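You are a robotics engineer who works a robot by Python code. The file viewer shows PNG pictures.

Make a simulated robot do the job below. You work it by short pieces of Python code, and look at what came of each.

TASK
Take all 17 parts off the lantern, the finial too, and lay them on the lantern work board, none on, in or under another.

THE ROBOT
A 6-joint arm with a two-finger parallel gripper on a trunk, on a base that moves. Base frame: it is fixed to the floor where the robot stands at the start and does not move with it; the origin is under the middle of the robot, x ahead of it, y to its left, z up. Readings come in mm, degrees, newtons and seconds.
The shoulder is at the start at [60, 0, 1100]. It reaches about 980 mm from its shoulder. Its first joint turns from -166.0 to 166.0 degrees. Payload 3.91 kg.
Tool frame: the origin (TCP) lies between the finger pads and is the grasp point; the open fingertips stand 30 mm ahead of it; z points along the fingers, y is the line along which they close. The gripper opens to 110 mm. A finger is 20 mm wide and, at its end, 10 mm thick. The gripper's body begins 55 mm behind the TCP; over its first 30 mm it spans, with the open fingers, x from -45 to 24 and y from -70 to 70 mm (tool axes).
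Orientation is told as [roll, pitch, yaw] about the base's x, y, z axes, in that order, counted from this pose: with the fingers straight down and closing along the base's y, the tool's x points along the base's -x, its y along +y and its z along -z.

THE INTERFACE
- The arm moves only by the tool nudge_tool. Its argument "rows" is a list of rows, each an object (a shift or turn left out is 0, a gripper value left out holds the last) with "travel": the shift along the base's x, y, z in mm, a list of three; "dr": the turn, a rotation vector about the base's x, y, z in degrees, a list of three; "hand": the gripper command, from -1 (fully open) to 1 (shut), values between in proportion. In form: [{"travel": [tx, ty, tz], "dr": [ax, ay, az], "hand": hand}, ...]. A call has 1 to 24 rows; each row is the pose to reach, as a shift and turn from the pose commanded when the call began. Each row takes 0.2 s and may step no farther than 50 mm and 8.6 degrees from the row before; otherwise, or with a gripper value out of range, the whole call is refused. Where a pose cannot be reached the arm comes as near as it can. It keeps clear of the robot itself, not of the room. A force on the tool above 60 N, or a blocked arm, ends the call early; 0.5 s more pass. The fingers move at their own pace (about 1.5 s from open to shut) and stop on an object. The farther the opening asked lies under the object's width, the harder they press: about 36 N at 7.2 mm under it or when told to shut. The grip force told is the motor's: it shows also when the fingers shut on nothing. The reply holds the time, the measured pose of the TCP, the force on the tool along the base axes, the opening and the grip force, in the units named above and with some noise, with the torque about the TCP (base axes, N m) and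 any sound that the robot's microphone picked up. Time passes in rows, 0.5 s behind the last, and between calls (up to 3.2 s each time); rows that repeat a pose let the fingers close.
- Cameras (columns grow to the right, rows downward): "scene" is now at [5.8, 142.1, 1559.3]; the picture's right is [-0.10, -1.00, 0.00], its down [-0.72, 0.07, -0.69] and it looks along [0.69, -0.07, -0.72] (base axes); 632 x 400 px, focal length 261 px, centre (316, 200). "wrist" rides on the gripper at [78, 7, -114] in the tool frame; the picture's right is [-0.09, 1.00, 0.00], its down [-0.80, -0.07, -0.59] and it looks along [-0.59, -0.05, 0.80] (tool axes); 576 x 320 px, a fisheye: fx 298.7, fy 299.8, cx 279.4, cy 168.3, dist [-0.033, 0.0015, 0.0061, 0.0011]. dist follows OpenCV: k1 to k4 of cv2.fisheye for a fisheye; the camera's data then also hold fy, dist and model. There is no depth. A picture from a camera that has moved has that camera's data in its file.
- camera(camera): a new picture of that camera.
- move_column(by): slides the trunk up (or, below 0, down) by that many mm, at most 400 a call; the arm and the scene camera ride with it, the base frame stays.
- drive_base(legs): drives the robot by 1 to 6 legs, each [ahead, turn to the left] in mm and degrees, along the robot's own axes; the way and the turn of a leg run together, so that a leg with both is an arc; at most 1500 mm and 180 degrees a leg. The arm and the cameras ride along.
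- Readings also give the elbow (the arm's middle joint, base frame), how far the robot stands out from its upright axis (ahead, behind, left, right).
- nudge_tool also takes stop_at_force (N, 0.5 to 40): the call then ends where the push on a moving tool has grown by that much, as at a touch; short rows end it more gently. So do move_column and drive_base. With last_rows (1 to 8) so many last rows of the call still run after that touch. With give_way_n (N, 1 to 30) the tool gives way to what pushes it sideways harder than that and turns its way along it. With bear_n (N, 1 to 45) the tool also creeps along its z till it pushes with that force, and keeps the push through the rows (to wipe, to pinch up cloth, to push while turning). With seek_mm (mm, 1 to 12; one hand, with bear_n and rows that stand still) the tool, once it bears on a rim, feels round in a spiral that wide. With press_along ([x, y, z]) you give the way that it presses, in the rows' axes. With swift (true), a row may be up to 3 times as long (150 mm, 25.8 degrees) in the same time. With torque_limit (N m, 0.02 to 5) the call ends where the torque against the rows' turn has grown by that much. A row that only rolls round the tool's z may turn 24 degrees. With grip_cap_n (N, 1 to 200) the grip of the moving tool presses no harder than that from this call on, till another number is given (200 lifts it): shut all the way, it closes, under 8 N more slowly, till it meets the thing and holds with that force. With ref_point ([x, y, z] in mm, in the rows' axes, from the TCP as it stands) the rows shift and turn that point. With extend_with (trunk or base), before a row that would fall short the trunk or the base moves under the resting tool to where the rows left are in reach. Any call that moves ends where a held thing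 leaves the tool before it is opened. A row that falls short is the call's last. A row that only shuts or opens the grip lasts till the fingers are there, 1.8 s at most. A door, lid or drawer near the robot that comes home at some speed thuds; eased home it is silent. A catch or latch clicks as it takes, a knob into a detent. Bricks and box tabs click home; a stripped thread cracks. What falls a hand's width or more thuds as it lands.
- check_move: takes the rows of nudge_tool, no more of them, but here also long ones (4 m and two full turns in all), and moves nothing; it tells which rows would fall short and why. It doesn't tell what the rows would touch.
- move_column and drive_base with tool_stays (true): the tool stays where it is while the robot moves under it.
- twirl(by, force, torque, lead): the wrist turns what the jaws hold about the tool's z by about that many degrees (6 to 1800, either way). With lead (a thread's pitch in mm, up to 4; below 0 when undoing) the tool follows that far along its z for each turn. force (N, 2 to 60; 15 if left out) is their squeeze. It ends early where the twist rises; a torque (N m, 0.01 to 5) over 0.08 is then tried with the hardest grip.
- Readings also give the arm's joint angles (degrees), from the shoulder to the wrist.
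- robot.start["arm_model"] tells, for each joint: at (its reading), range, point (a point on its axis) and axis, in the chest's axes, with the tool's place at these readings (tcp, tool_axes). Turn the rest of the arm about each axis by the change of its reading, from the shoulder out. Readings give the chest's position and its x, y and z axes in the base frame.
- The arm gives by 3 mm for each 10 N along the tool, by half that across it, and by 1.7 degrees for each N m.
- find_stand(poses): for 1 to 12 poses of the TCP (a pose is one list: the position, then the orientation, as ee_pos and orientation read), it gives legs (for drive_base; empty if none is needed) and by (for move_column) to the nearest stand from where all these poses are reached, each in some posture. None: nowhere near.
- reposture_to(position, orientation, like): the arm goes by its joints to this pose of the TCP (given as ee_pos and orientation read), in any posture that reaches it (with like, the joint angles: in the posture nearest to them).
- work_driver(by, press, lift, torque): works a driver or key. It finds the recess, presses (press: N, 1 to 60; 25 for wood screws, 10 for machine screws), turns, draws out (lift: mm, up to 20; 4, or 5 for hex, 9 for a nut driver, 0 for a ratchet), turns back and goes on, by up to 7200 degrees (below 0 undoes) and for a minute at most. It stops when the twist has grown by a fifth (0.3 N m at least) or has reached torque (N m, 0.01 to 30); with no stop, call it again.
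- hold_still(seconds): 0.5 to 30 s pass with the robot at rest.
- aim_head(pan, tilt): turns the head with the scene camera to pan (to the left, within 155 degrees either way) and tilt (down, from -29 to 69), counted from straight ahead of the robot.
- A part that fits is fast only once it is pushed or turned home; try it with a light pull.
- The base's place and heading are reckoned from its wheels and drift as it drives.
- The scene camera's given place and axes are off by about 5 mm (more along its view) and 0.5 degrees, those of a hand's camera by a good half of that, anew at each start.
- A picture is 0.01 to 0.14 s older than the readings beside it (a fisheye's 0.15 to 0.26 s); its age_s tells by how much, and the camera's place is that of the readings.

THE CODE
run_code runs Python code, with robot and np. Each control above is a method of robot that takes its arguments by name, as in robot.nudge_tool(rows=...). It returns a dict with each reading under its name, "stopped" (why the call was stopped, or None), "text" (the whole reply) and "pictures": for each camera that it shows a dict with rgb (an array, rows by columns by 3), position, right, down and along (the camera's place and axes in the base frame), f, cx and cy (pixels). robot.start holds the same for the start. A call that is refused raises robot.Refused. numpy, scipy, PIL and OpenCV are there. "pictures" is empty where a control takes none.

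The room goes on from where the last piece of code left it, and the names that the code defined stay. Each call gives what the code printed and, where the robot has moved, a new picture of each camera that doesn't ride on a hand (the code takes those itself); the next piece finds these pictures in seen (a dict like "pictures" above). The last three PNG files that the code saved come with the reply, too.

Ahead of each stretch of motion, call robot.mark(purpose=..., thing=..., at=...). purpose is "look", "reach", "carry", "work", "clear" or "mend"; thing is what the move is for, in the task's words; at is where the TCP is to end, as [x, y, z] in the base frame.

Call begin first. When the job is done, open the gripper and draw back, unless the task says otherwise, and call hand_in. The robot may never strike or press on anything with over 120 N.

Request:
begin()

```text
The code runs in /workdir/runs/start0.
time: 0.0
ee_pos: [291.5, 315.3, 1397.4]
orientation: [0.0, -0.1, 0.0]
wrist_force: [-0.6, -1.4, -0.7]
ft_torque: [0.0, 0.01, 0.01]
grip_width: 109.9
gripper_force: 0.0
joint angles: [-53.7, -0.6, 0.0, 80.5, 0.0, 100.1, 53.7]
elbow: [78.4, 27.0, 1500.3]
trunk travel left (down, up): [-525.0, 85.0]
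robot x, y, heading: [-1.7, -1.8, -0.0]
stands out: [346.0, 260.0, 385.0, 263.0]
chest position: [-0.4, 0.8, 1100.1]
chest axes: [[1.0, 0.0, 0.0], [0.0, 1.0, -0.0001], [0.0, 0.0001, 1.0]]
head pan, tilt: [-5.6, 46.4]
at 0 s; pictures: scene
```

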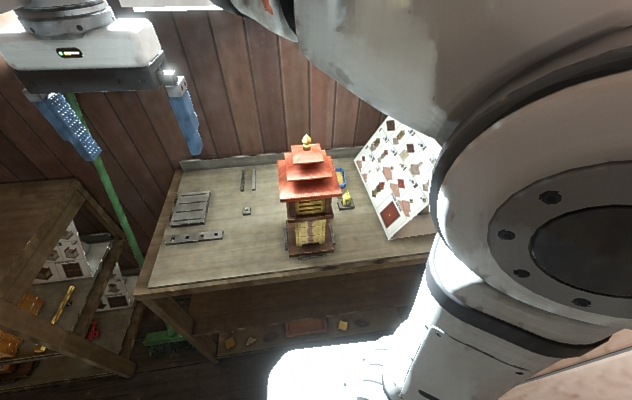

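```python
from PIL import Image
import json
print({k:v for k,v in robot.start.items() if k not in('pictures',)})
def save(p,name,s=2,box=None):
    im=Image.fromarray(p['rgb'])
    if box: im=im.crop(box)
    im=im.resize((int(im.width*s),int(im.height*s)),Image.LANCZOS); im.save(name)
r=robot.camera(camera='scene'); S0=r['pictures']['scene']
print({k:v for k,v in S0.items() if k!='rgb'})
save(S0,'a.png',4.5,(120,100,460,380))
r=robot.camera(camera='wrist'); W0=r['pictures']['wrist']
print({k:v for k,v in W0.items() if k!='rgb'})
save(W0,'b.png',2.5)
```

```text
{'stopped': None, 'text': 'time: 0.0\nee_pos: [291.5, 315.3, 1397.4]\norientation: [0.0, -0.1, 0.0]\nwrist_force: [-0.6, -1.4, -0.7]\nft_torque: [0.0, 0.01, 0.01]\ngrip_width: 109.9\ngripper_force: 0.0\njoint angles: [-53.7, -0.6, 0.0, 80.5, 0.0, 100.1, 53.7]\nelbow: [78.4, 27.0, 1500.3]\ntrunk travel left (down, up): [-525.0, 85.0]\nrobot x, y, heading: [-1.7, -1.8, -0.0]\nstands out: [346.0, 260.0, 385.0, 263.0]\nchest position: [-0.4, 0.8, 1100.1]\nchest axes: [[1.0, 0.0, 0.0], [0.0, 1.0, -0.0001], [0.0, 0.0001, 1.0]]\nhead pan, tilt: [-5.6, 46.4]', 'time': 0.0, 'ee_pos': [291.5, 315.3, 1397.4], 'orientation': [0.0, -0.1, 0.0], 'wrist_force': [-0.6, -1.4, -0.7], 'ft_torque': [0.0, 0.01, 0.01], 'grip_width': 109.9, 'gripper_force': 0.0, 'joint angles': [-53.7, -0.6, 0.0, 80.5, 0.0, 100.1, 53.7], 'elbow': [78.4, 27.0, 1500.3], 'trunk travel left (down, up)': [-525.0, 85.0], 'robot x, y, heading': [-1.7, -1.8, -0.0], 'stands out': [346.0, 260.0, 385.0, 263.0], 'chest position': [-0.4, 0.8, 1100.1], 'chest axes': [[1.0, 0.0, 0.0], [0.0, 1.0, -0.0001], [0.0, 0.0001, 1.0]], 'head pan, tilt': [-5.6, 46.4], 'arm_model': {'at': [-53.71, -0.63, 0.0, 80.49, 0.0, 100.14, 53.71], 'range': [[-164.0, 164.0], [-84.0, 118.0],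 [0.0, 0.0], [2.0, 147.0], [-164.0, 164.0], [-115.0, 115.0], [-172.0, 172.0]], 'point': [[60.0, 0.0, -159.8], [60.0, -0.1, 0.2], [59.2, -1.1, 120.1], [79.8, 26.9, 400.5], [144.8, 115.4, 458.6], [291.4, 315.1, 502.9], [291.4, 315.1, 432.9]], 'axis': [[0.0, 0.0001, -1.0], [-0.8061, 0.5918, 0.0], [0.0, 0.0, 0.0], [-0.8061, 0.5918, 0.0], [0.5826, 0.7935, 0.1761], [-0.806, 0.5918, -0.0001], [0.0001, 0.0, -1.0]], 'slides': [False, False, False, False, False, False, False], 'tcp': [291.4, 315.1, 297.9], 'tool_axes': [[-1.0, 0.0, -0.0001], [0.0, 1.0, 0.0], [0.0001, 0.0, -1.0]]}}
{'position': array([   5.8,  142.1, 1559.3]), 'right': array([-9.740e-02, -9.952e-01,  1.000e-04]), 'down': array([-0.7203,  0.0705, -0.6901]), 'along': array([ 0.6868, -0.0673, -0.7237]), 'f': 261.2, 'cx': 316.0, 'cy': 200.0, 'age_s': 0.048}
{'position': array([ 212. ,  322. , 1511.9]), 'right': array([ 9.010e-02,  9.959e-01, -8.000e-04]), 'down': array([ 0.8002, -0.0719,  0.5954]), 'along': array([ 0.5929, -0.0543, -0.8034]), 'f': 298.7, 'cx': 279.4, 'cy': 168.3, 'fy': 299.8, 'dist': array([-0.033 ,  0.0015,  0.0061,  0.0011]), 'model': 'fisheye', 'age_s': 0.173}
at 0 s; pictures: a.png, b.png
```

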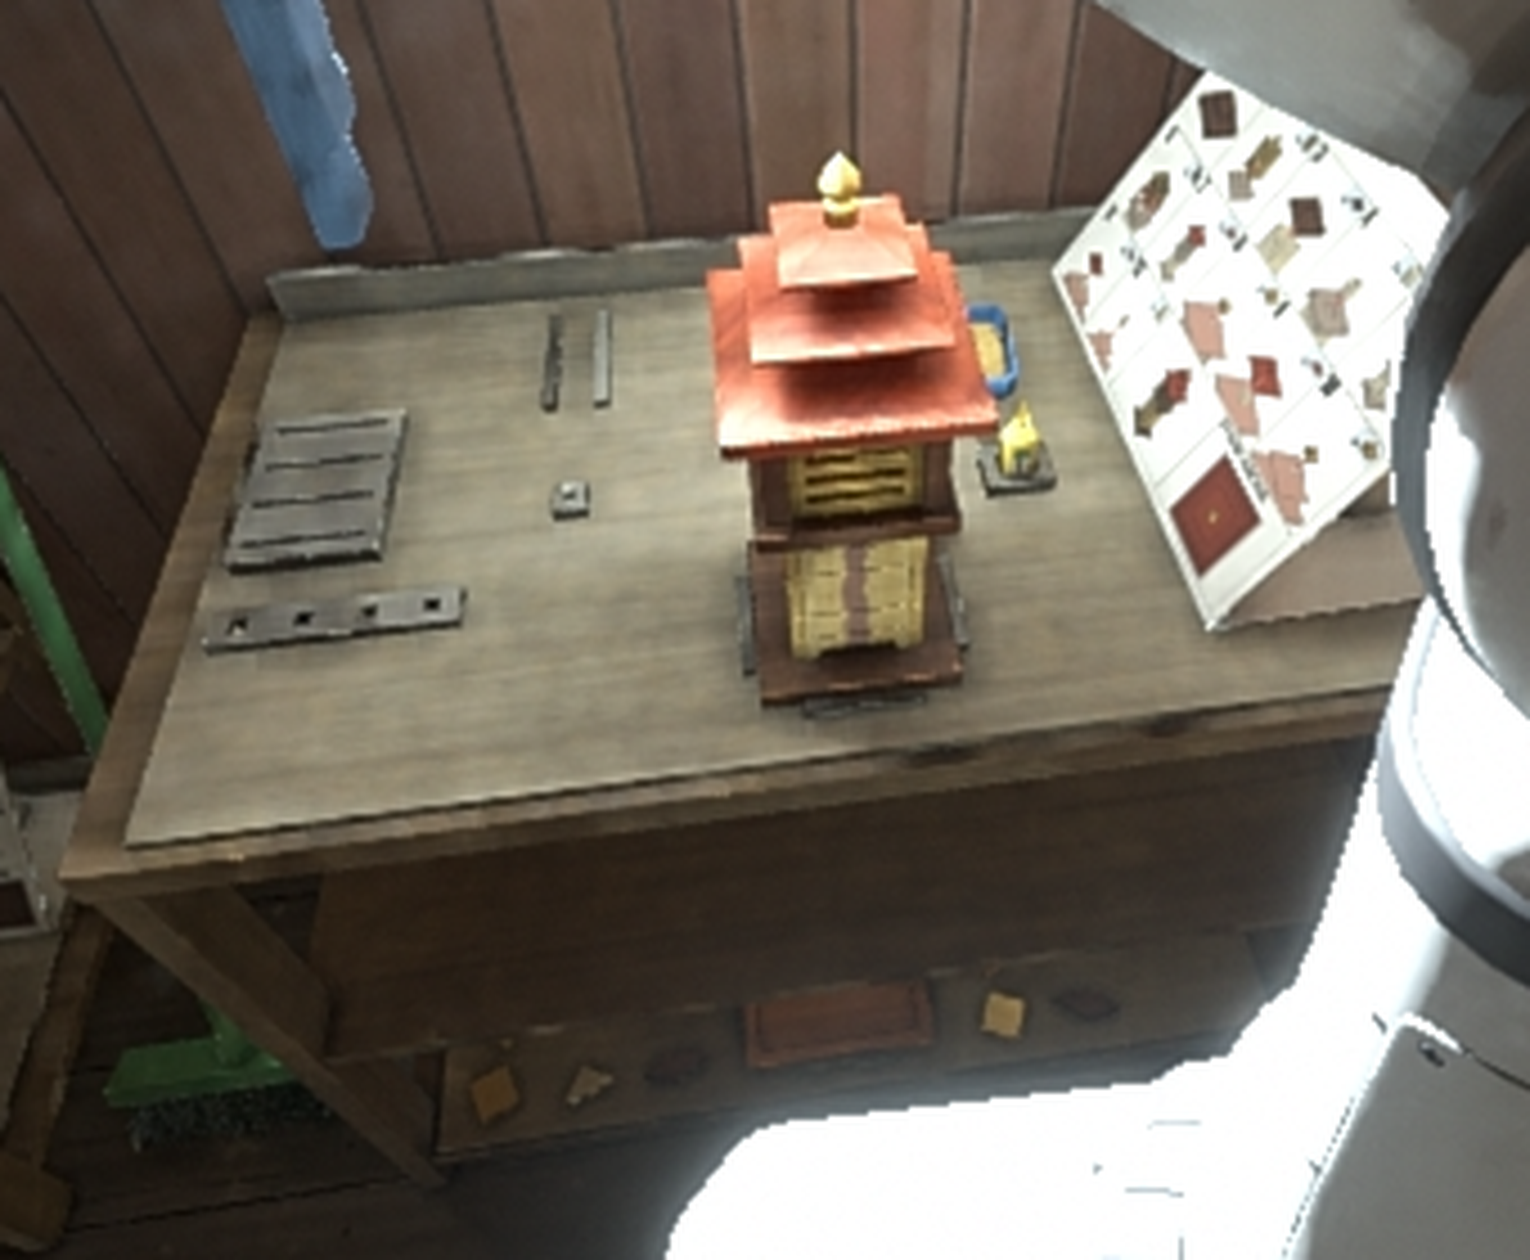

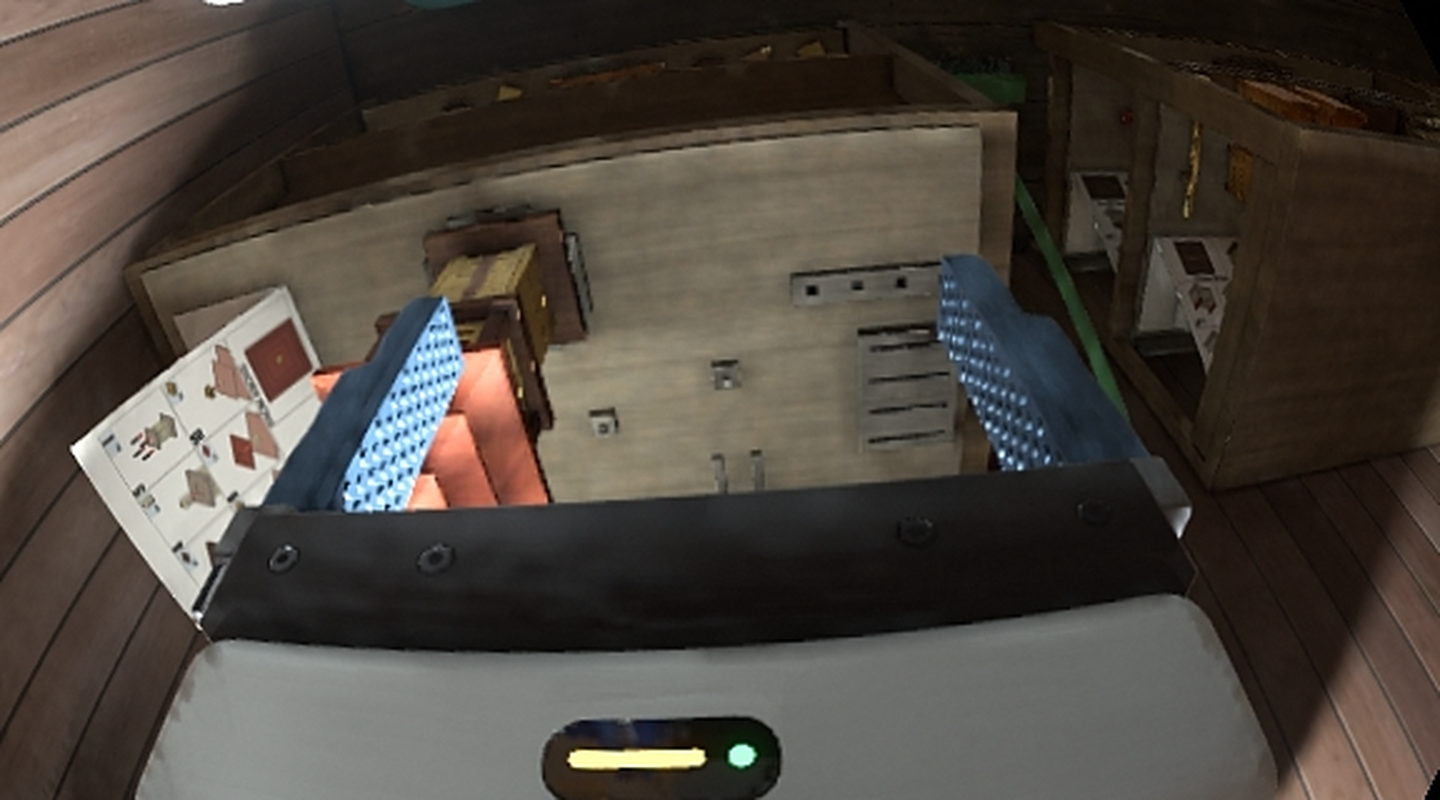

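```python
import cv2
from scipy.spatial.transform import Rotation as Rot
def ray(p,u,v):
    if p.get('model')=='fisheye':
        K=np.array([[p['f'],0,p['cx']],[0,p['fy'],p['cy']],[0,0,1.]])
        xd=(u-p['cx'])/p['f']; yd=(v-p['cy'])/p['fy']; td=np.hypot(xd,yd); k=p['dist']; t=td
        for i in range(20):
            t=td/(1+k[0]*t**2+k[1]*t**4+k[2]*t**6+k[3]*t**8)
        s=np.sin(t)/max(td,1e-9); d=np.array([xd*s,yd*s,np.cos(t)])
    else:
        d=np.array([(u-p['cx'])/p['f'],(v-p['cy'])/p['f'],1.])
    d=d[0]*p['right']+d[1]*p['down']+d[2]*p['along']
    return np.array(p['position'],float),d/np.linalg.norm(d)
def proj(p,X):
    X=np.atleast_2d(np.array(X,float))-p['position']
    x=X@p['right'];y=X@p['down'];z=X@p['along']
    if p.get('model')=='fisheye':
        r=np.hypot(x,y); t=np.arctan2(r,z);k=p['dist']
        td=t*(1+k[0]*t**2+k[1]*t**4+k[2]*t**6+k[3]*t**8); s=td/np.maximum(r,1e-9)
        return np.c_[p['cx']+p['f']*x*s,p['cy']+p['fy']*y*s]
    return np.c_[p['cx']+p['f']*x/z,p['cy']+p['f']*y/z]
def onz(p,u,v,z):
    o,d=ray(p,u,v); return o+d*(z-o[2])/d[2]
def onplane(p,u,v,ax,val):
    o,d=ray(p,u,v); return o+d*(val-o[ax])/d[ax]
def tri(*obs):
    A=np.zeros((3,3));b=np.zeros(3);R=[ray(*o) for o in obs]
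    for o,d in R:
        M=np.eye(3)-np.outer(d,d);A+=M;b+=M@o
    X=np.linalg.solve(A,b)
    return X.round(1),[round(float(np.linalg.norm(np.cross(X-o,d))),1) for o,d in R]
def zoom(p,name,box,s=None,grid=20,gamma=1.0,rot=False):
    from PIL import ImageDraw
    x0,y0,x1,y1=box
    if s is None: s=min(1400/(x1-x0),1100/(y1-y0))
    a=p['rgb']
    if gamma!=1: a=(255*(a/255.)**gamma).astype(np.uint8)
    im=Image.fromarray(a).crop(box).resize((int((x1-x0)*s),int((y1-y0)*s)),Image.BICUBIC)
    d=ImageDraw.Draw(im)
    if grid:
        for x in range(-(-x0//grid)*grid,x1,grid):
            X=(x-x0+.5)*s; d.line([(X,0),(X,8)],fill=(0,255,255)); d.text((X+2,8),str(x),fill=(0,255,255))
            for y in range(-(-y0//grid)*grid,y1,grid):
                Y=(y-y0+.5)*s; d.line([(X-3,Y),(X+3,Y)],fill=(0,255,255)); d.line([(X,Y-3),(X,Y+3)],fill=(0,255,255))
        for y in range(-(-y0//grid)*grid,y1,grid):
            Y=(y-y0+.5)*s; d.text((2,Y-5),str(y),fill=(0,255,255))
    im.save(name)
def avgcam(cam,n=6):
    ps=[robot.camera(camera=cam)['pictures'][cam] for i in range(n)]
    p=dict(ps[-1]); p['rgb']=np.mean([q['rgb'] for q in ps],0).round().astype(np.uint8)
    for k in('position','right','down','along'): p[k]=np.mean([q[k] for q in ps],0)
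    return p
S0=avgcam('scene');W0=avgcam('wrist')
zoom(S0,'a.png',(260,120,370,270),gamma=.8)
zoom(S0,'b.png',(345,105,450,250))
zoom(W0,'c.png',(120,30,420,210),gamma=.8)
```

```text
at 0 s; pictures: a.png, b.png, c.png
```

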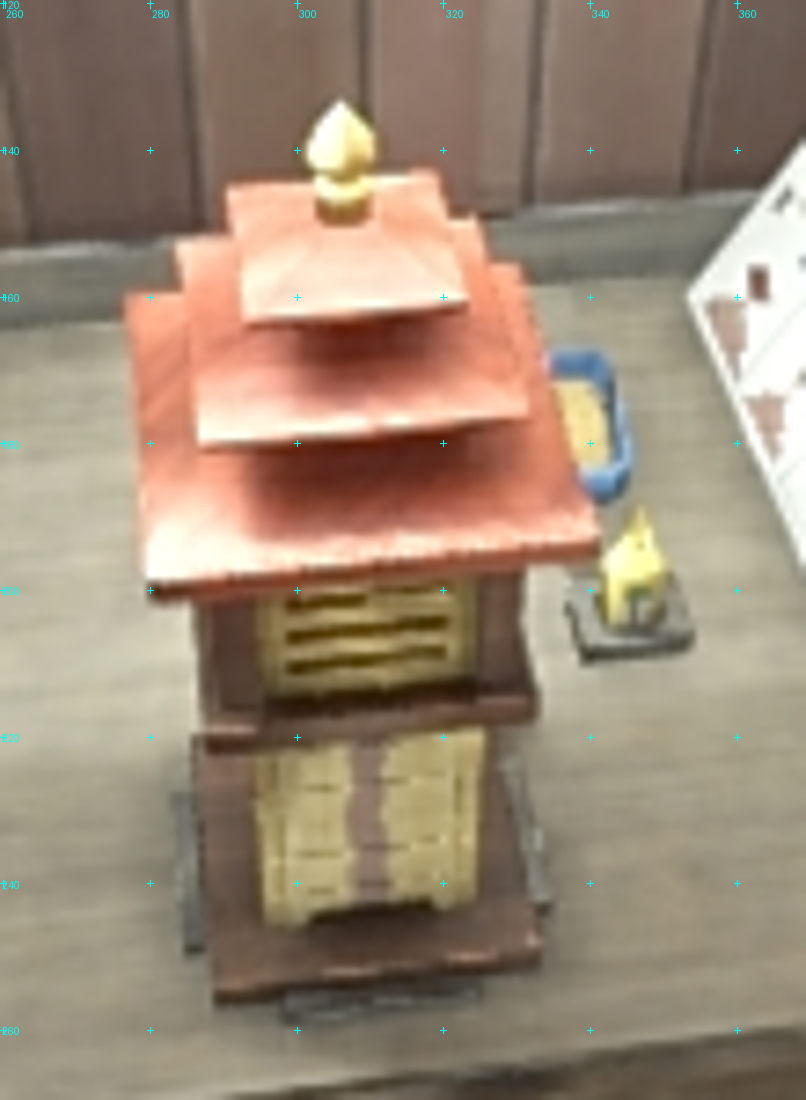

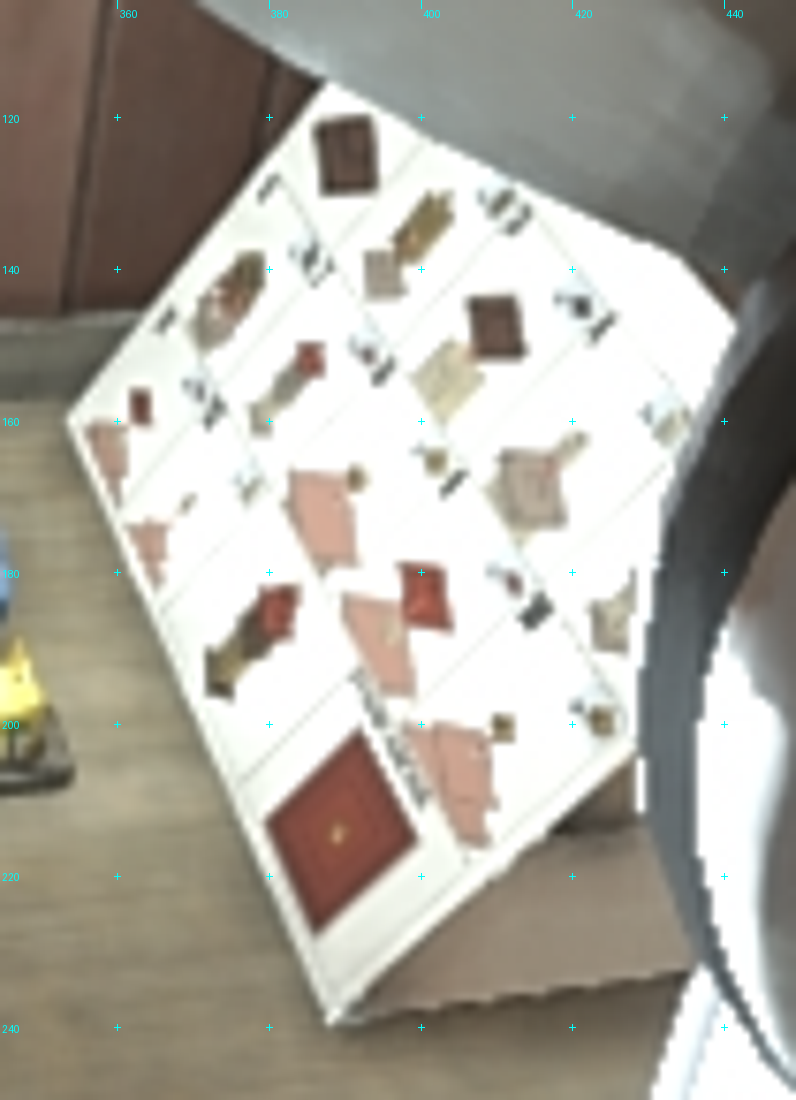

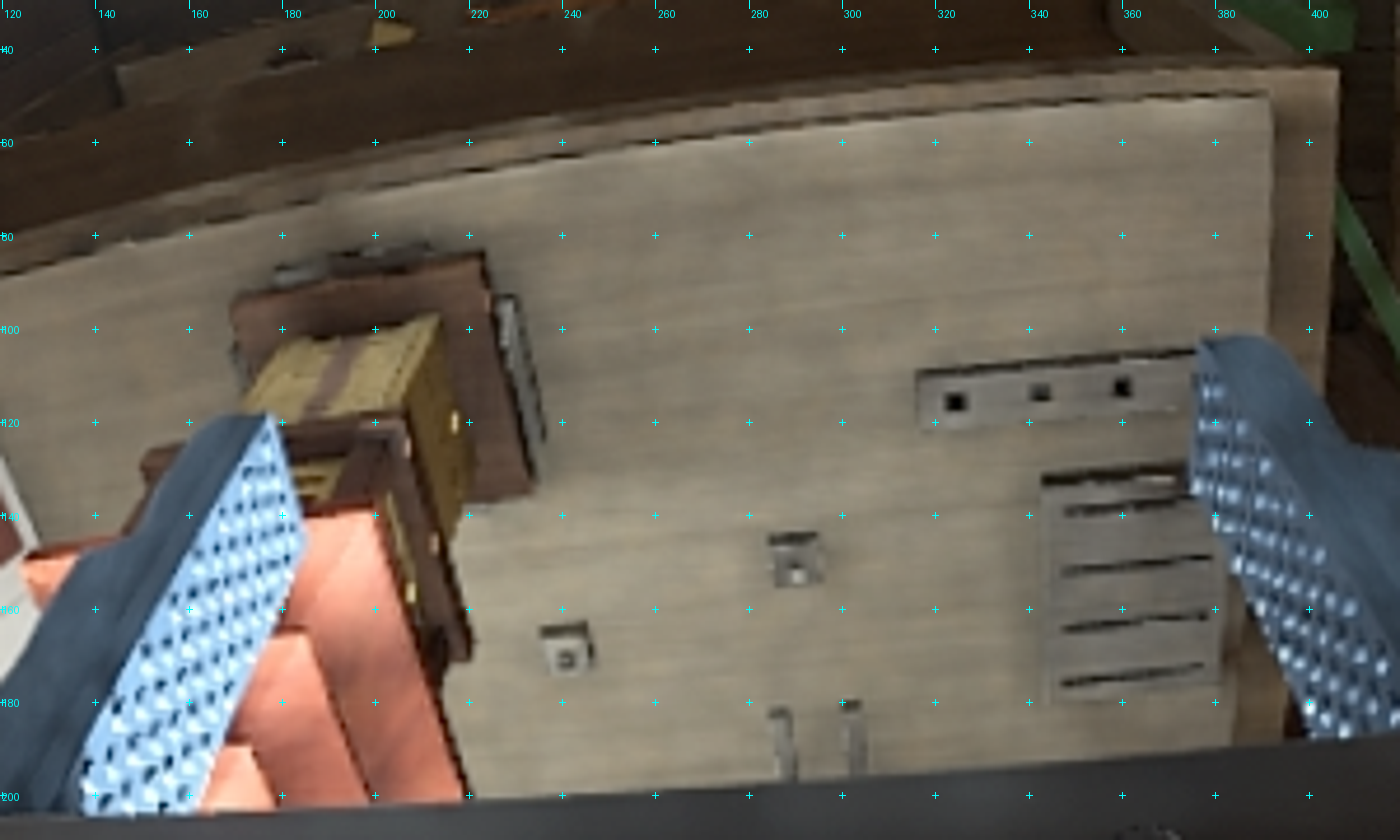

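```python
pts={'boardFL':((148,287.3),(391.3,50.3)),'hole':((215.3,233.7),(324.3,115.5)),'roof1FL':((279.5,199),(199.5,139)),'roof2FL':((286.5,179.5),(184.5,164.5)),'roof3FL':((293,163),(173,189)),'baseFL':((289,254.5),(222.5,85)),'roof1FR':((341,192),(124.5,149)),'deckFL':((287.5,219.5),(205.5,121)),'small':((246,209.5),(290,151.5)),'cardBR':((388,238.5),(115.5,114))}
for k,(a,b) in pts.items(): print(k,tri((S0,*a),(W0,*b)))
zoom(W0,'a.png',(20,100,140,260))
zoom(S0,'b.png',(140,140,300,300),gamma=.9)
```

```text
boardFL (array([371.9, 562. , 879.6]), [6.1, 6.1])
hole (array([512.8, 398.4, 912.4]), [4.9, 4.9])
roof1FL (array([ 423. ,  183.1, 1134.3]), [2.4, 2.4])
roof2FL (array([ 440.3,  164.3, 1175. ]), [1.2, 1.2])
roof3FL (array([ 461.2,  147.4, 1203.3]), [1.3, 1.3])
baseFL (array([425.3, 178.6, 897.8]), [3.1, 3.1])
roof1FR (array([ 428.2,   42.8, 1134.5]), [0.5, 0.5])
deckFL (array([ 436.2,  170.9, 1045.7]), [3.8, 3.8])
small (array([601.2, 313.9, 914.9]), [4.2, 4.2])
cardBR (array([ 465.2, -132.9,  876.4]), [1.2, 1.2])
at 0 s; pictures: a.png, b.png
```

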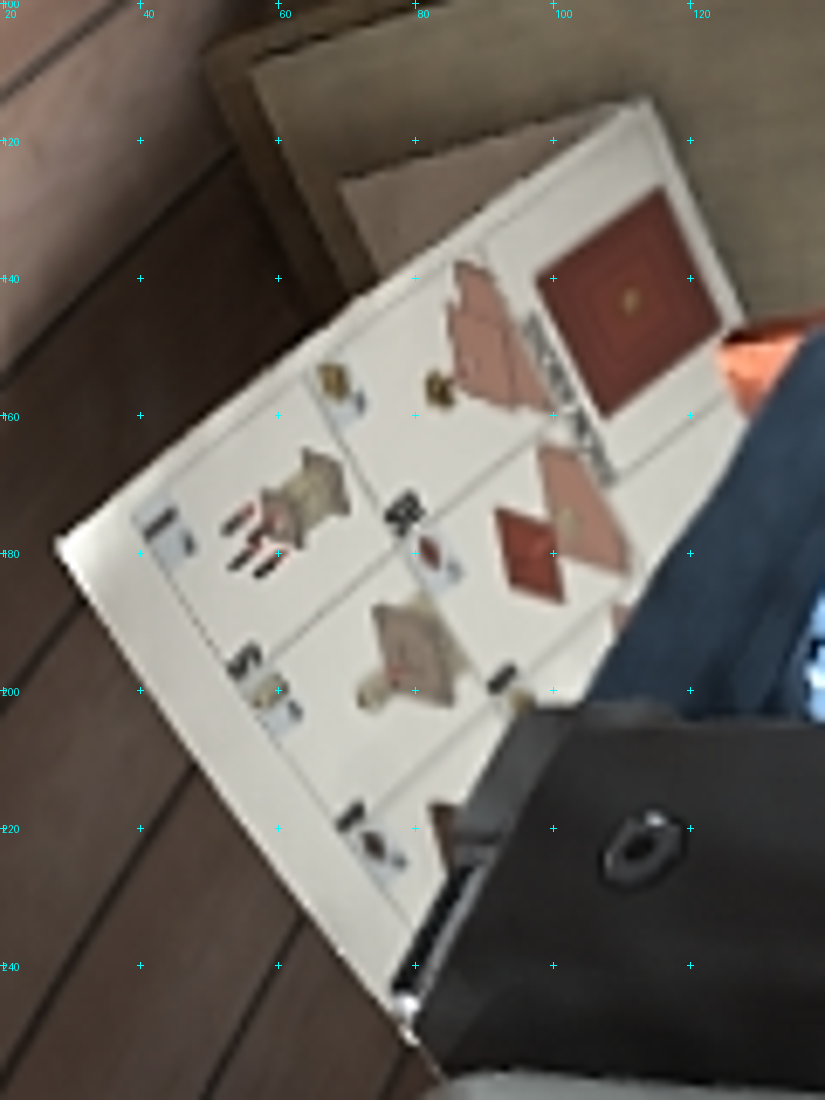

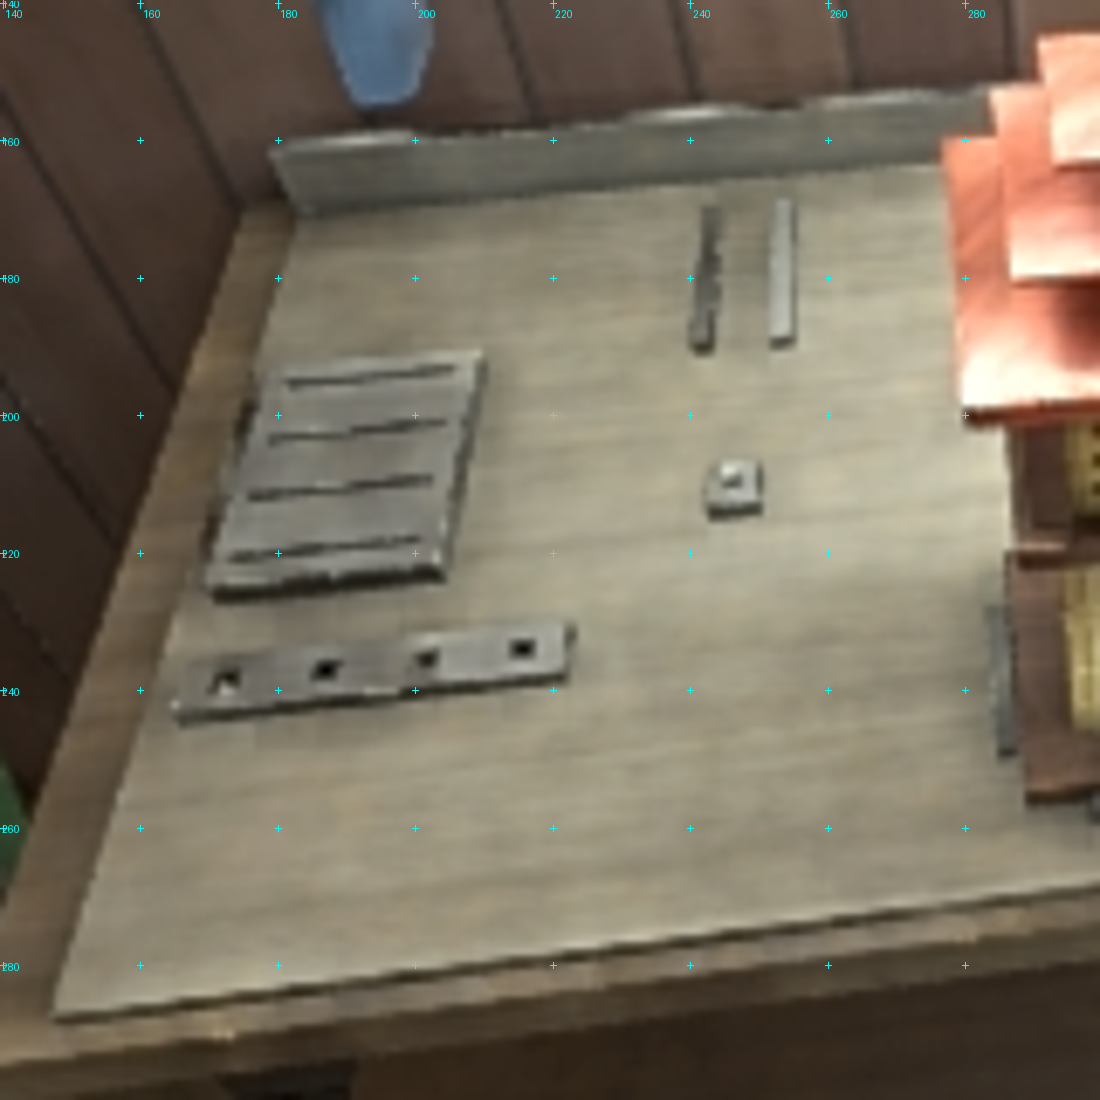

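```python
for k,uv in {'cardBL':(353.5,159.5),'cardBR':(388,238.5),'boardFL':(148,287.3),'boardBL':(183,170.5),'yellow':(346,206),'dish':(341,180)}.items(): print(k,onz(S0,*uv,885).round())
print(onz(W0,113,114,885).round(),onz(W0,56,110,885).round(),onz(W0,69,126,885).round(),onz(W0,391.3,50.3,885).round(),onz(W0,241,171,895).round())
print(tri((S0,389,214.5),(W0,111.3,143.3)),tri((S0,410.5,200.3),(W0,83.5,156)),tri((S0,423.5,199.5),(W0,68,155)),tri((S0,421,144.5),(W0,74,222.5)),tri((S0,400.5,183),(W0,96.5,180.5)))
print(onplane(W0,28,179,0,468).round())
print(onplane(S0,306,133,0,497).round(),onplane(S0,306,149,0,497).round())
```

```text
cardBL [ 864. -100.  885.]
cardBR [ 458. -129.  885.]
boardFL [365. 563. 885.]
boardBL [860. 593. 885.]
yellow [607. -22. 885.]
dish [742. -27. 885.]
[ 461. -136.  885.] [ 412. -338.  885.] [ 470. -311.  885.] [374. 555. 885.] [667. 180. 895.]
(array([ 522.9, -143.2,  926.3]), [2.1, 2.1]) (array([ 507.2, -187.2, 1002. ]), [0.7, 0.7]) (array([ 481.5, -208. , 1030.8]), [1.2, 1.2]) (array([ 634.7, -236.8, 1105.6]), [0.4, 0.4]) (array([ 582.8, -181.6, 1003.2]), [1.2, 1.2])
[ 468. -267. 1137.]
[ 497.  116. 1253.] [ 497.  117. 1211.]
at 0 s; pictures: none, as the robot has not moved
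```

```python
from scipy.spatial.transform import Slerp
R0=Rot.from_matrix(np.diag([-1.,1,-1]))
def ori(roll=0,pitch=0,yaw=0): return Rot.from_euler('xyz',[roll,pitch,yaw],degrees=True)*R0
def rpy(R): return (R*R0.inv()).as_euler('xyz',degrees=True)
def tiltR(yaw,tilt):
    # yaw about vertical, then fingers lean away from the camera side by tilt
    return Rot.from_euler('z',yaw,degrees=True)*Rot.from_euler('y',-tilt,degrees=True)*R0
ST={'p':np.array(robot.start['ee_pos'],float),'R':ori(*robot.start['orientation']),'hand':-1.0,'last':robot.start}
def hv(w): return float(np.clip(1-2*w/110.,-1,1))
def mkrows(wps,step=40,dang=7,blend=30,ease=True):
    # wps: (pos, Rot or None, hand or None); corners are rounded
    P=[ST['p'].copy()];Rs=[ST['R']];H=[ST['hand']]
    for w in wps:
        w=list(w)+[None]*(3-len(w))
        P.append(np.array(w[0],float));Rs.append(w[1] if w[1] is not None else Rs[-1]);H.append(w[2] if w[2] is not None else H[-1])
    n=len(P)-1
    L=[max(np.linalg.norm(P[i+1]-P[i])/step,np.degrees((Rs[i+1]*Rs[i].inv()).magnitude())/dang,1e-3) for i in range(n)]
    T=np.r_[0,np.cumsum(L)]
    sl=Slerp(T,Rot.concatenate(Rs)); P=np.array(P)
    def pos(t): return np.array([np.interp(t,T,P[:,k]) for k in range(3)])
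    def posb(t):
        for i in range(1,n):
            va=(P[i]-P[i-1])/L[i-1];vb=(P[i+1]-P[i])/L[i]
            h=min(blend/max(np.linalg.norm(va),np.linalg.norm(vb),1e-6),L[i-1]/2,L[i]/2)
            if h>0 and abs(t-T[i])<h:
                u=(t-T[i]+h)/(2*h); a=P[i]-va*h;b=P[i]+vb*h
                return (1-u)**2*a+2*u*(1-u)*P[i]+u*u*b
        return pos(t)
    tot=T[-1]
    if ease:
        N=max(1,int(np.ceil(tot+(1.4 if tot>1 else 0))))
        w=np.ones(N)
        if N>=3: w[0]=.55;w[-1]=.35
        if N>=5: w[-2]=.75
        while (w*tot/w.sum()).max()>1.15:
            w=np.r_[w[:1],1,w[1:]]
    else:
        N=max(1,int(np.ceil(tot-1e-6)));w=np.ones(N)
    ts=np.minimum(np.cumsum(w)*tot/w.sum(),tot)
    return [(posb(t),sl(t),float(np.interp(t,T,H))) for t in ts]
def torows(seq):
    return [{'travel':[round(float(x),2) for x in p-ST['p']],'dr':[round(float(x),3) for x in (R*ST['R'].inv()).as_rotvec(degrees=True)],'hand':round(h,4)} for p,R,h in seq]
def brief(r):
    s=f"t={r['time']} pos={r['ee_pos']} ori={r['orientation']} F={r['wrist_force']} T={r['ft_torque']} w={r['grip_width']} gf={r['gripper_force']} stopped={r['stopped']}"
    known=('time','ee_pos','orientation','wrist_force','ft_torque','grip_width','gripper_force','joint angles','elbow','trunk travel','robot x','stands out','chest','head pan')
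    ex=[l for l in r['text'].split('\n') if not l.startswith(known)]
    print(s,'|',r['joint angles'],*ex)
def sync(r):
    ST['p']=np.array(r['ee_pos'],float);ST['R']=ori(*r['orientation']);ST['last']=r
def run(seq,quiet=False,**kw):
    while seq:
        part=seq[:24];seq=seq[24:]
        r=robot.nudge_tool(rows=torows(part),**kw); ST['last']=r
        ST['hand']=part[-1][2]
        if r['stopped'] or 'give_way_n' in kw or 'bear_n' in kw or np.linalg.norm(np.array(r['ee_pos'])-part[-1][0])>6:
            sync(r); brief(r); return r
        ST['p']=part[-1][0].copy();ST['R']=part[-1][1]
    if not quiet: brief(r)
    return r
def go(*wps,step=40,dang=7,blend=30,ease=True,quiet=False,**kw):
    return run(mkrows(wps,step,dang,blend,ease),quiet,**kw)
def chk(*wps):
    seq=mkrows(wps,step=45,dang=8)
    if len(seq)>24: seq=[seq[int(i)] for i in np.linspace(0,len(seq)-1,24)]
    print(robot.check_move(rows=torows(seq))['text'])
def wcam(n=3): return avgcam('wrist',n)
chk(([480,140,1345],tiltR(-45,0)),([640,-40,1310],tiltR(-90,15)),([660,-104,1130],tiltR(-90,30)))
print(rpy(tiltR(-90,30)),tiltR(-90,30).as_matrix().round(2))
```

```text
every row is in reach
[-6.36110936e-15 -3.00000000e+01 -9.00000000e+01] [[-0.    1.    0.  ]
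 [ 0.87  0.   -0.5 ]
 [-0.5   0.   -0.87]]
at 0 s; pictures: scene
```

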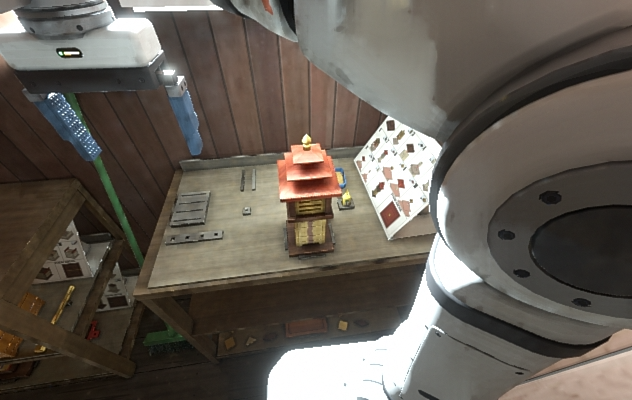

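```python
robot.mark(purpose='look',thing='lantern and its instruction sheet',at=[660,-104,1130])
go(([480,140,1345],tiltR(-45,0)))
W1=wcam(); save(W1,'a.png',2.5)
go(([640,-40,1310],tiltR(-90,15)),([660,-104,1130],tiltR(-90,30)),blend=60)
W2=wcam(5); save(W2,'b.png',2.7)
```

```text
t=2.2 pos=[478.9, 138.8, 1344.6] ori=[-0.3, 0.1, -44.9] F=[-0.2, 0.6, 0.2] T=[0.01, 0.01, -0.02] w=109.9 gf=0.0 stopped=None | [-18.4, 5.3, 0.0, 82.1, 0.0, 92.9, 63.4] joints allow a turn about the tool's z of: [100.0, -230.0]
t=4.2 pos=[555.7, 47.9, 1330.5] ori=[-1.7, -8.2, -69.6] F=[-3.0, 1.9, 1.7] T=[-0.11, -0.16, 0.05] w=109.9 gf=0.0 stopped=stopped in row 6: the arm was blocked (hand on something outside); the commanded pose is now the measured one | [-8.5, 14.1, 0.0, 73.5, -8.2, 92.4, 77.9] joints allow a turn about the tool's z of: [90.0, -250.0] the wrist leant on something, up to 55 N hardest press of base, trunk or arm so far: 51 N stops so far: 1 stopped in row 6: the arm was blocked (hand on something outside); the commanded pose is now the measured one
at 4 s; hardest press of base, trunk or arm so far: 51 N; pictures: scene, a.png, b.png
```

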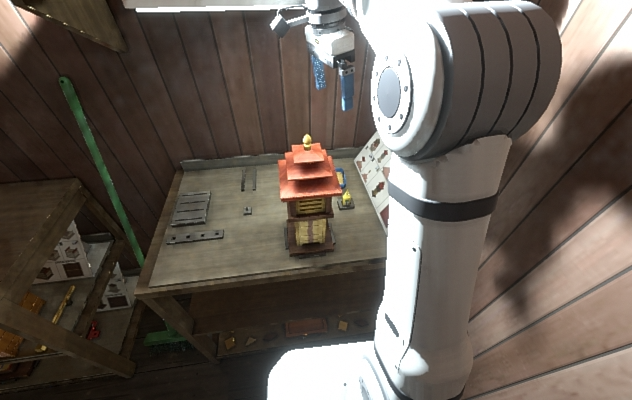

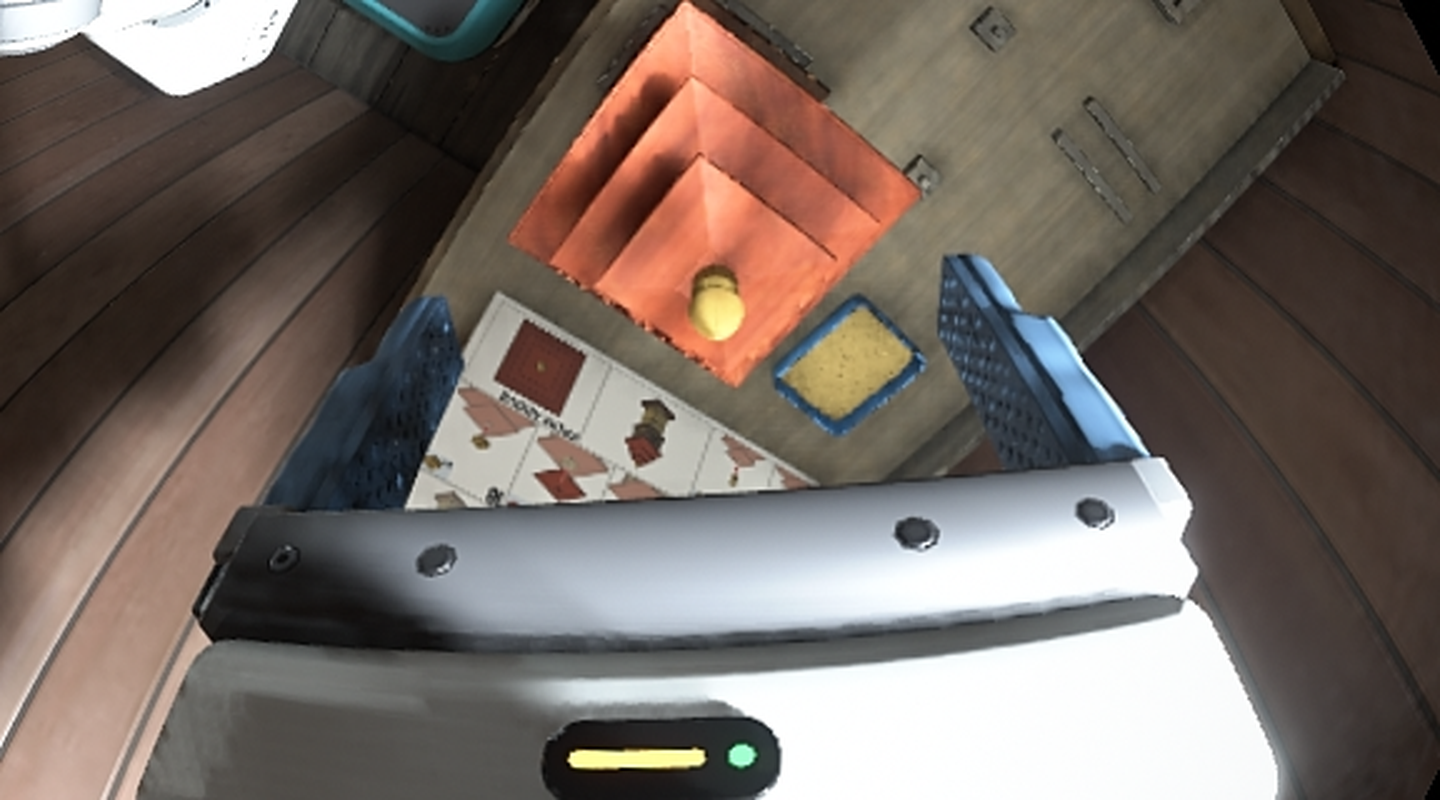

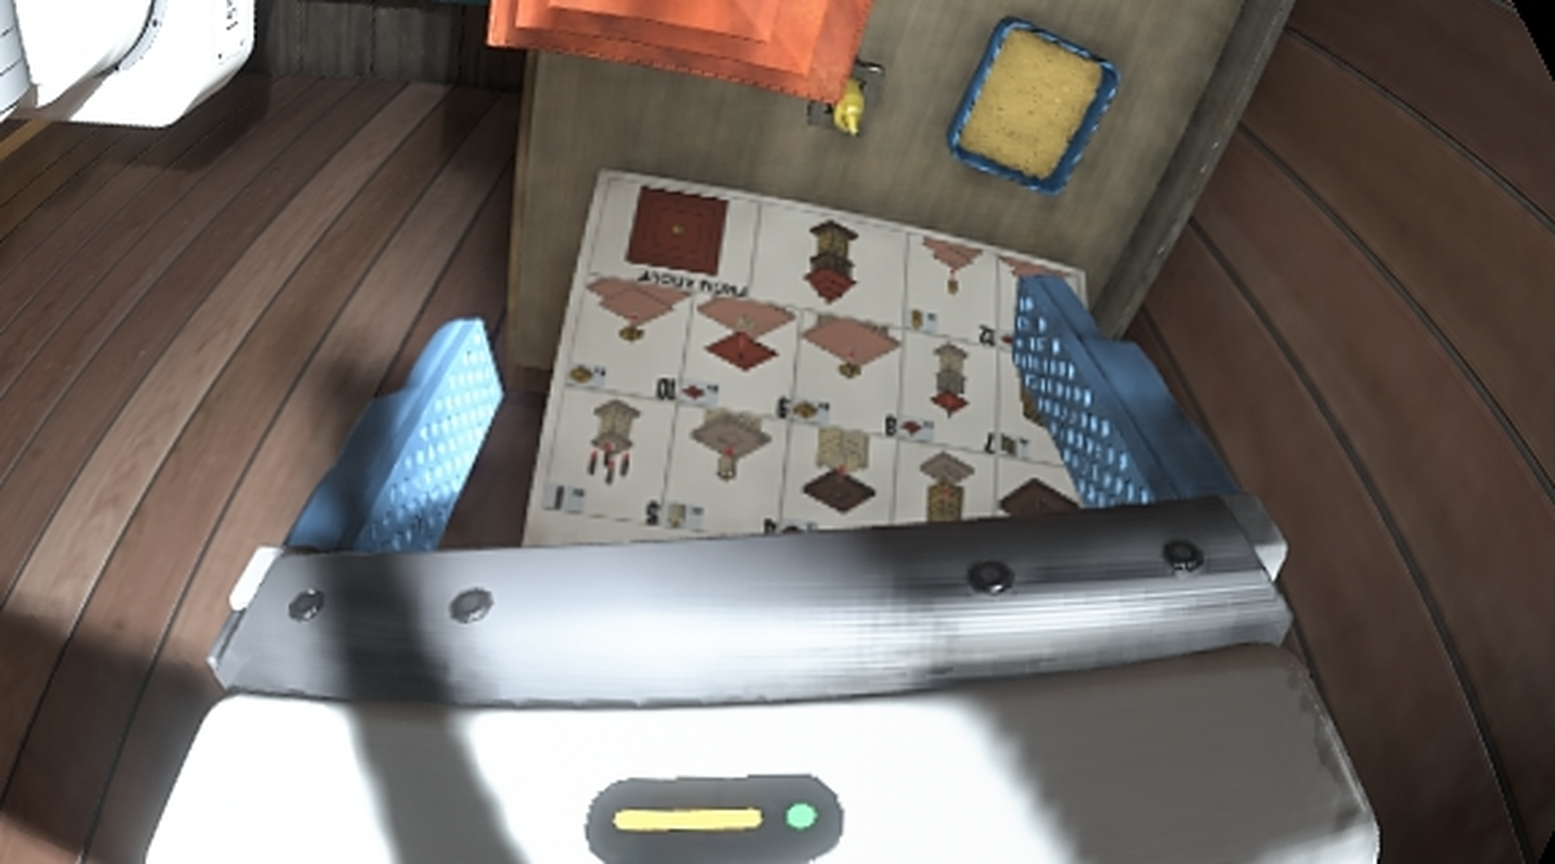

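```python
S1=seen['scene']
robot.mark(purpose='look',thing='the obstacle over the bench',at=list(ST['p']))
r=robot.aim_head(pan=0,tilt=12); brief(r)
S2=avgcam('scene',3); save(S2,'a.png',2.4)
print({k:v for k,v in S2.items() if k!='rgb'})
zoom(W2,'b.png',(190,55,420,210),grid=0)
Image.open('b.png').rotate(180).save('b.png')
```

```text
t=5.6 pos=[555.6, 44.3, 1330.3] ori=[-1.7, -8.1, -69.7] F=[0.2, -0.8, 0.3] T=[0.02, -0.02, -0.02] w=109.9 gf=0.0 stopped=None | [-8.6, 14.1, 0.0, 73.4, -8.3, 92.8, 78.0] the wrist leant on something, up to 23 N hardest press of base, trunk or arm so far: 51 N stops so far: 1
{'position': array([  15.6,  149.1, 1614.9]), 'right': array([-5.e-04, -1.e+00, -6.e-04]), 'down': array([-2.049e-01,  7.000e-04, -9.788e-01]), 'along': array([ 9.788e-01, -3.000e-04, -2.049e-01]), 'f': 261.2, 'cx': 316.0, 'cy': 200.0, 'age_s': 0.027}
at 6 s; hardest press of base, trunk or arm so far: 51 N; pictures: scene, a.png, b.png
```

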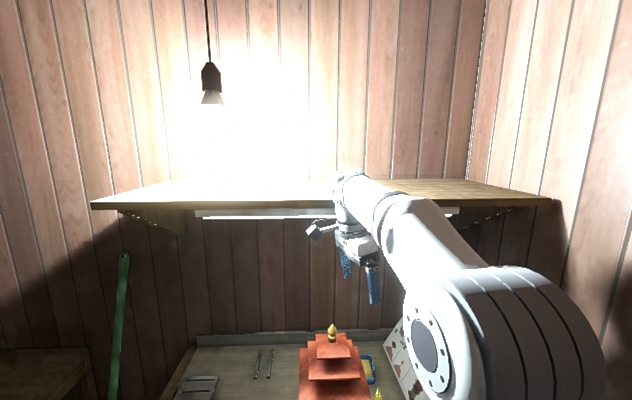

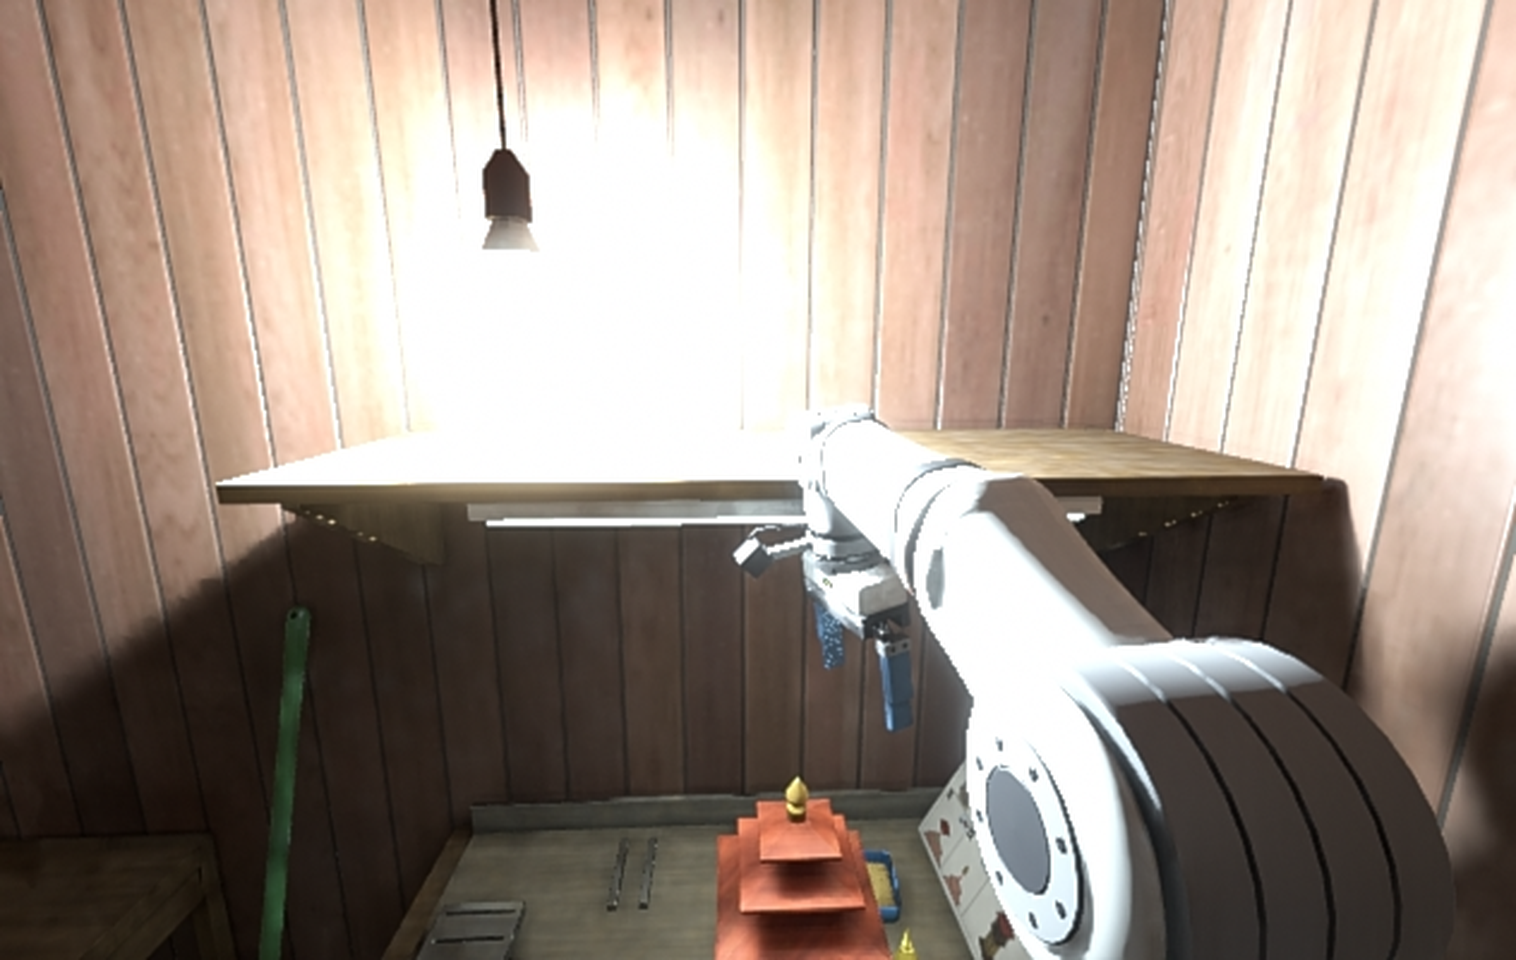

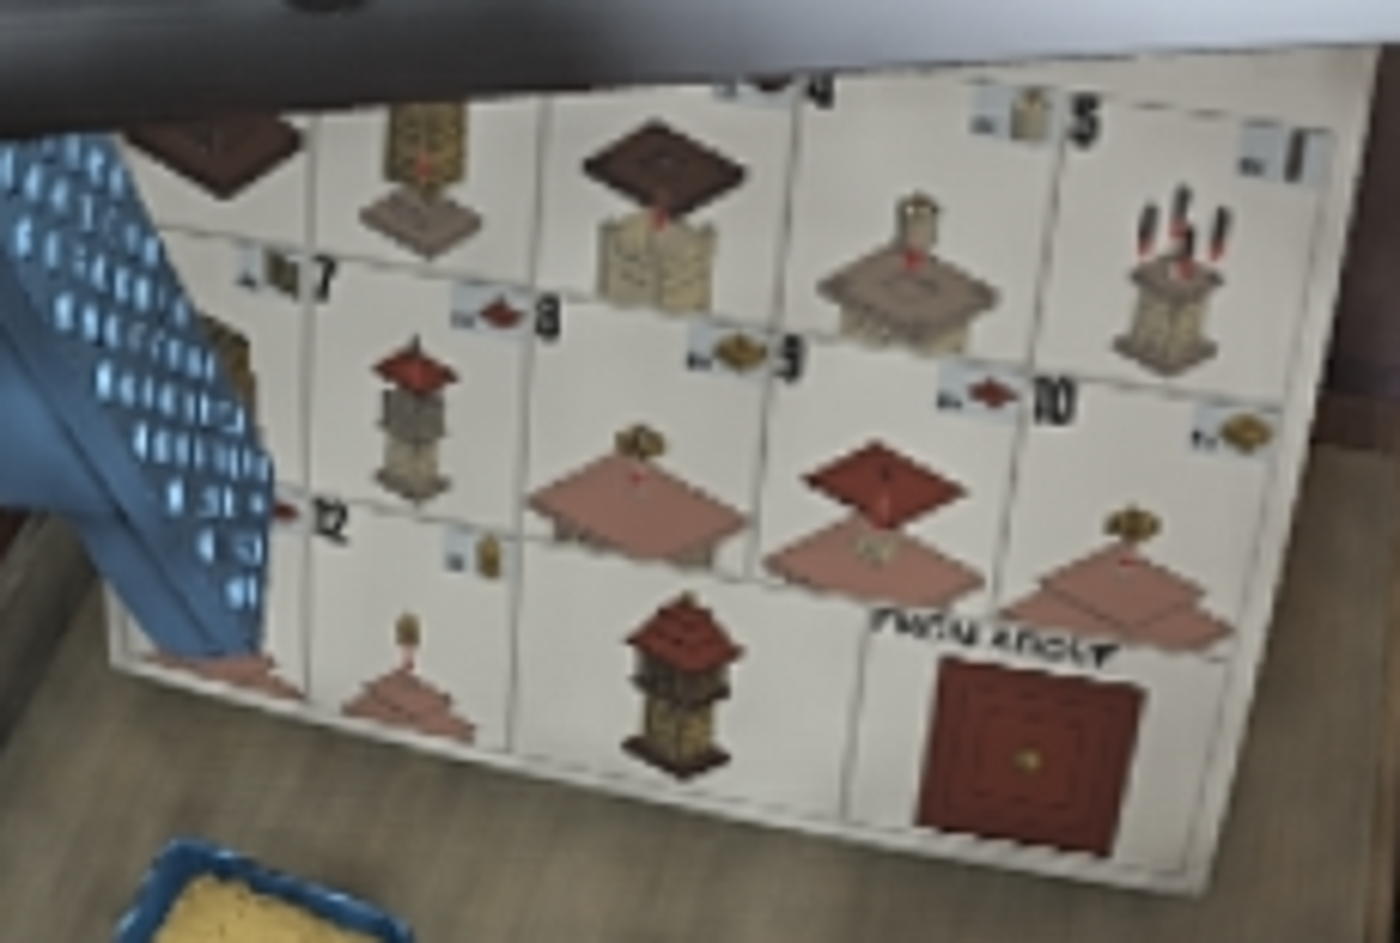

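```python
zoom(W1,'a.png',(190,0,390,170),grid=10)
zoom(S2,'b.png',(70,160,400,280),grid=20)
zoom(S1,'c.png',(0,0,330,120),grid=20,gamma=.7)
```

```text
at 6 s; hardest press of base, trunk or arm so far: 51 N; pictures: a.png, b.png, c.png
```

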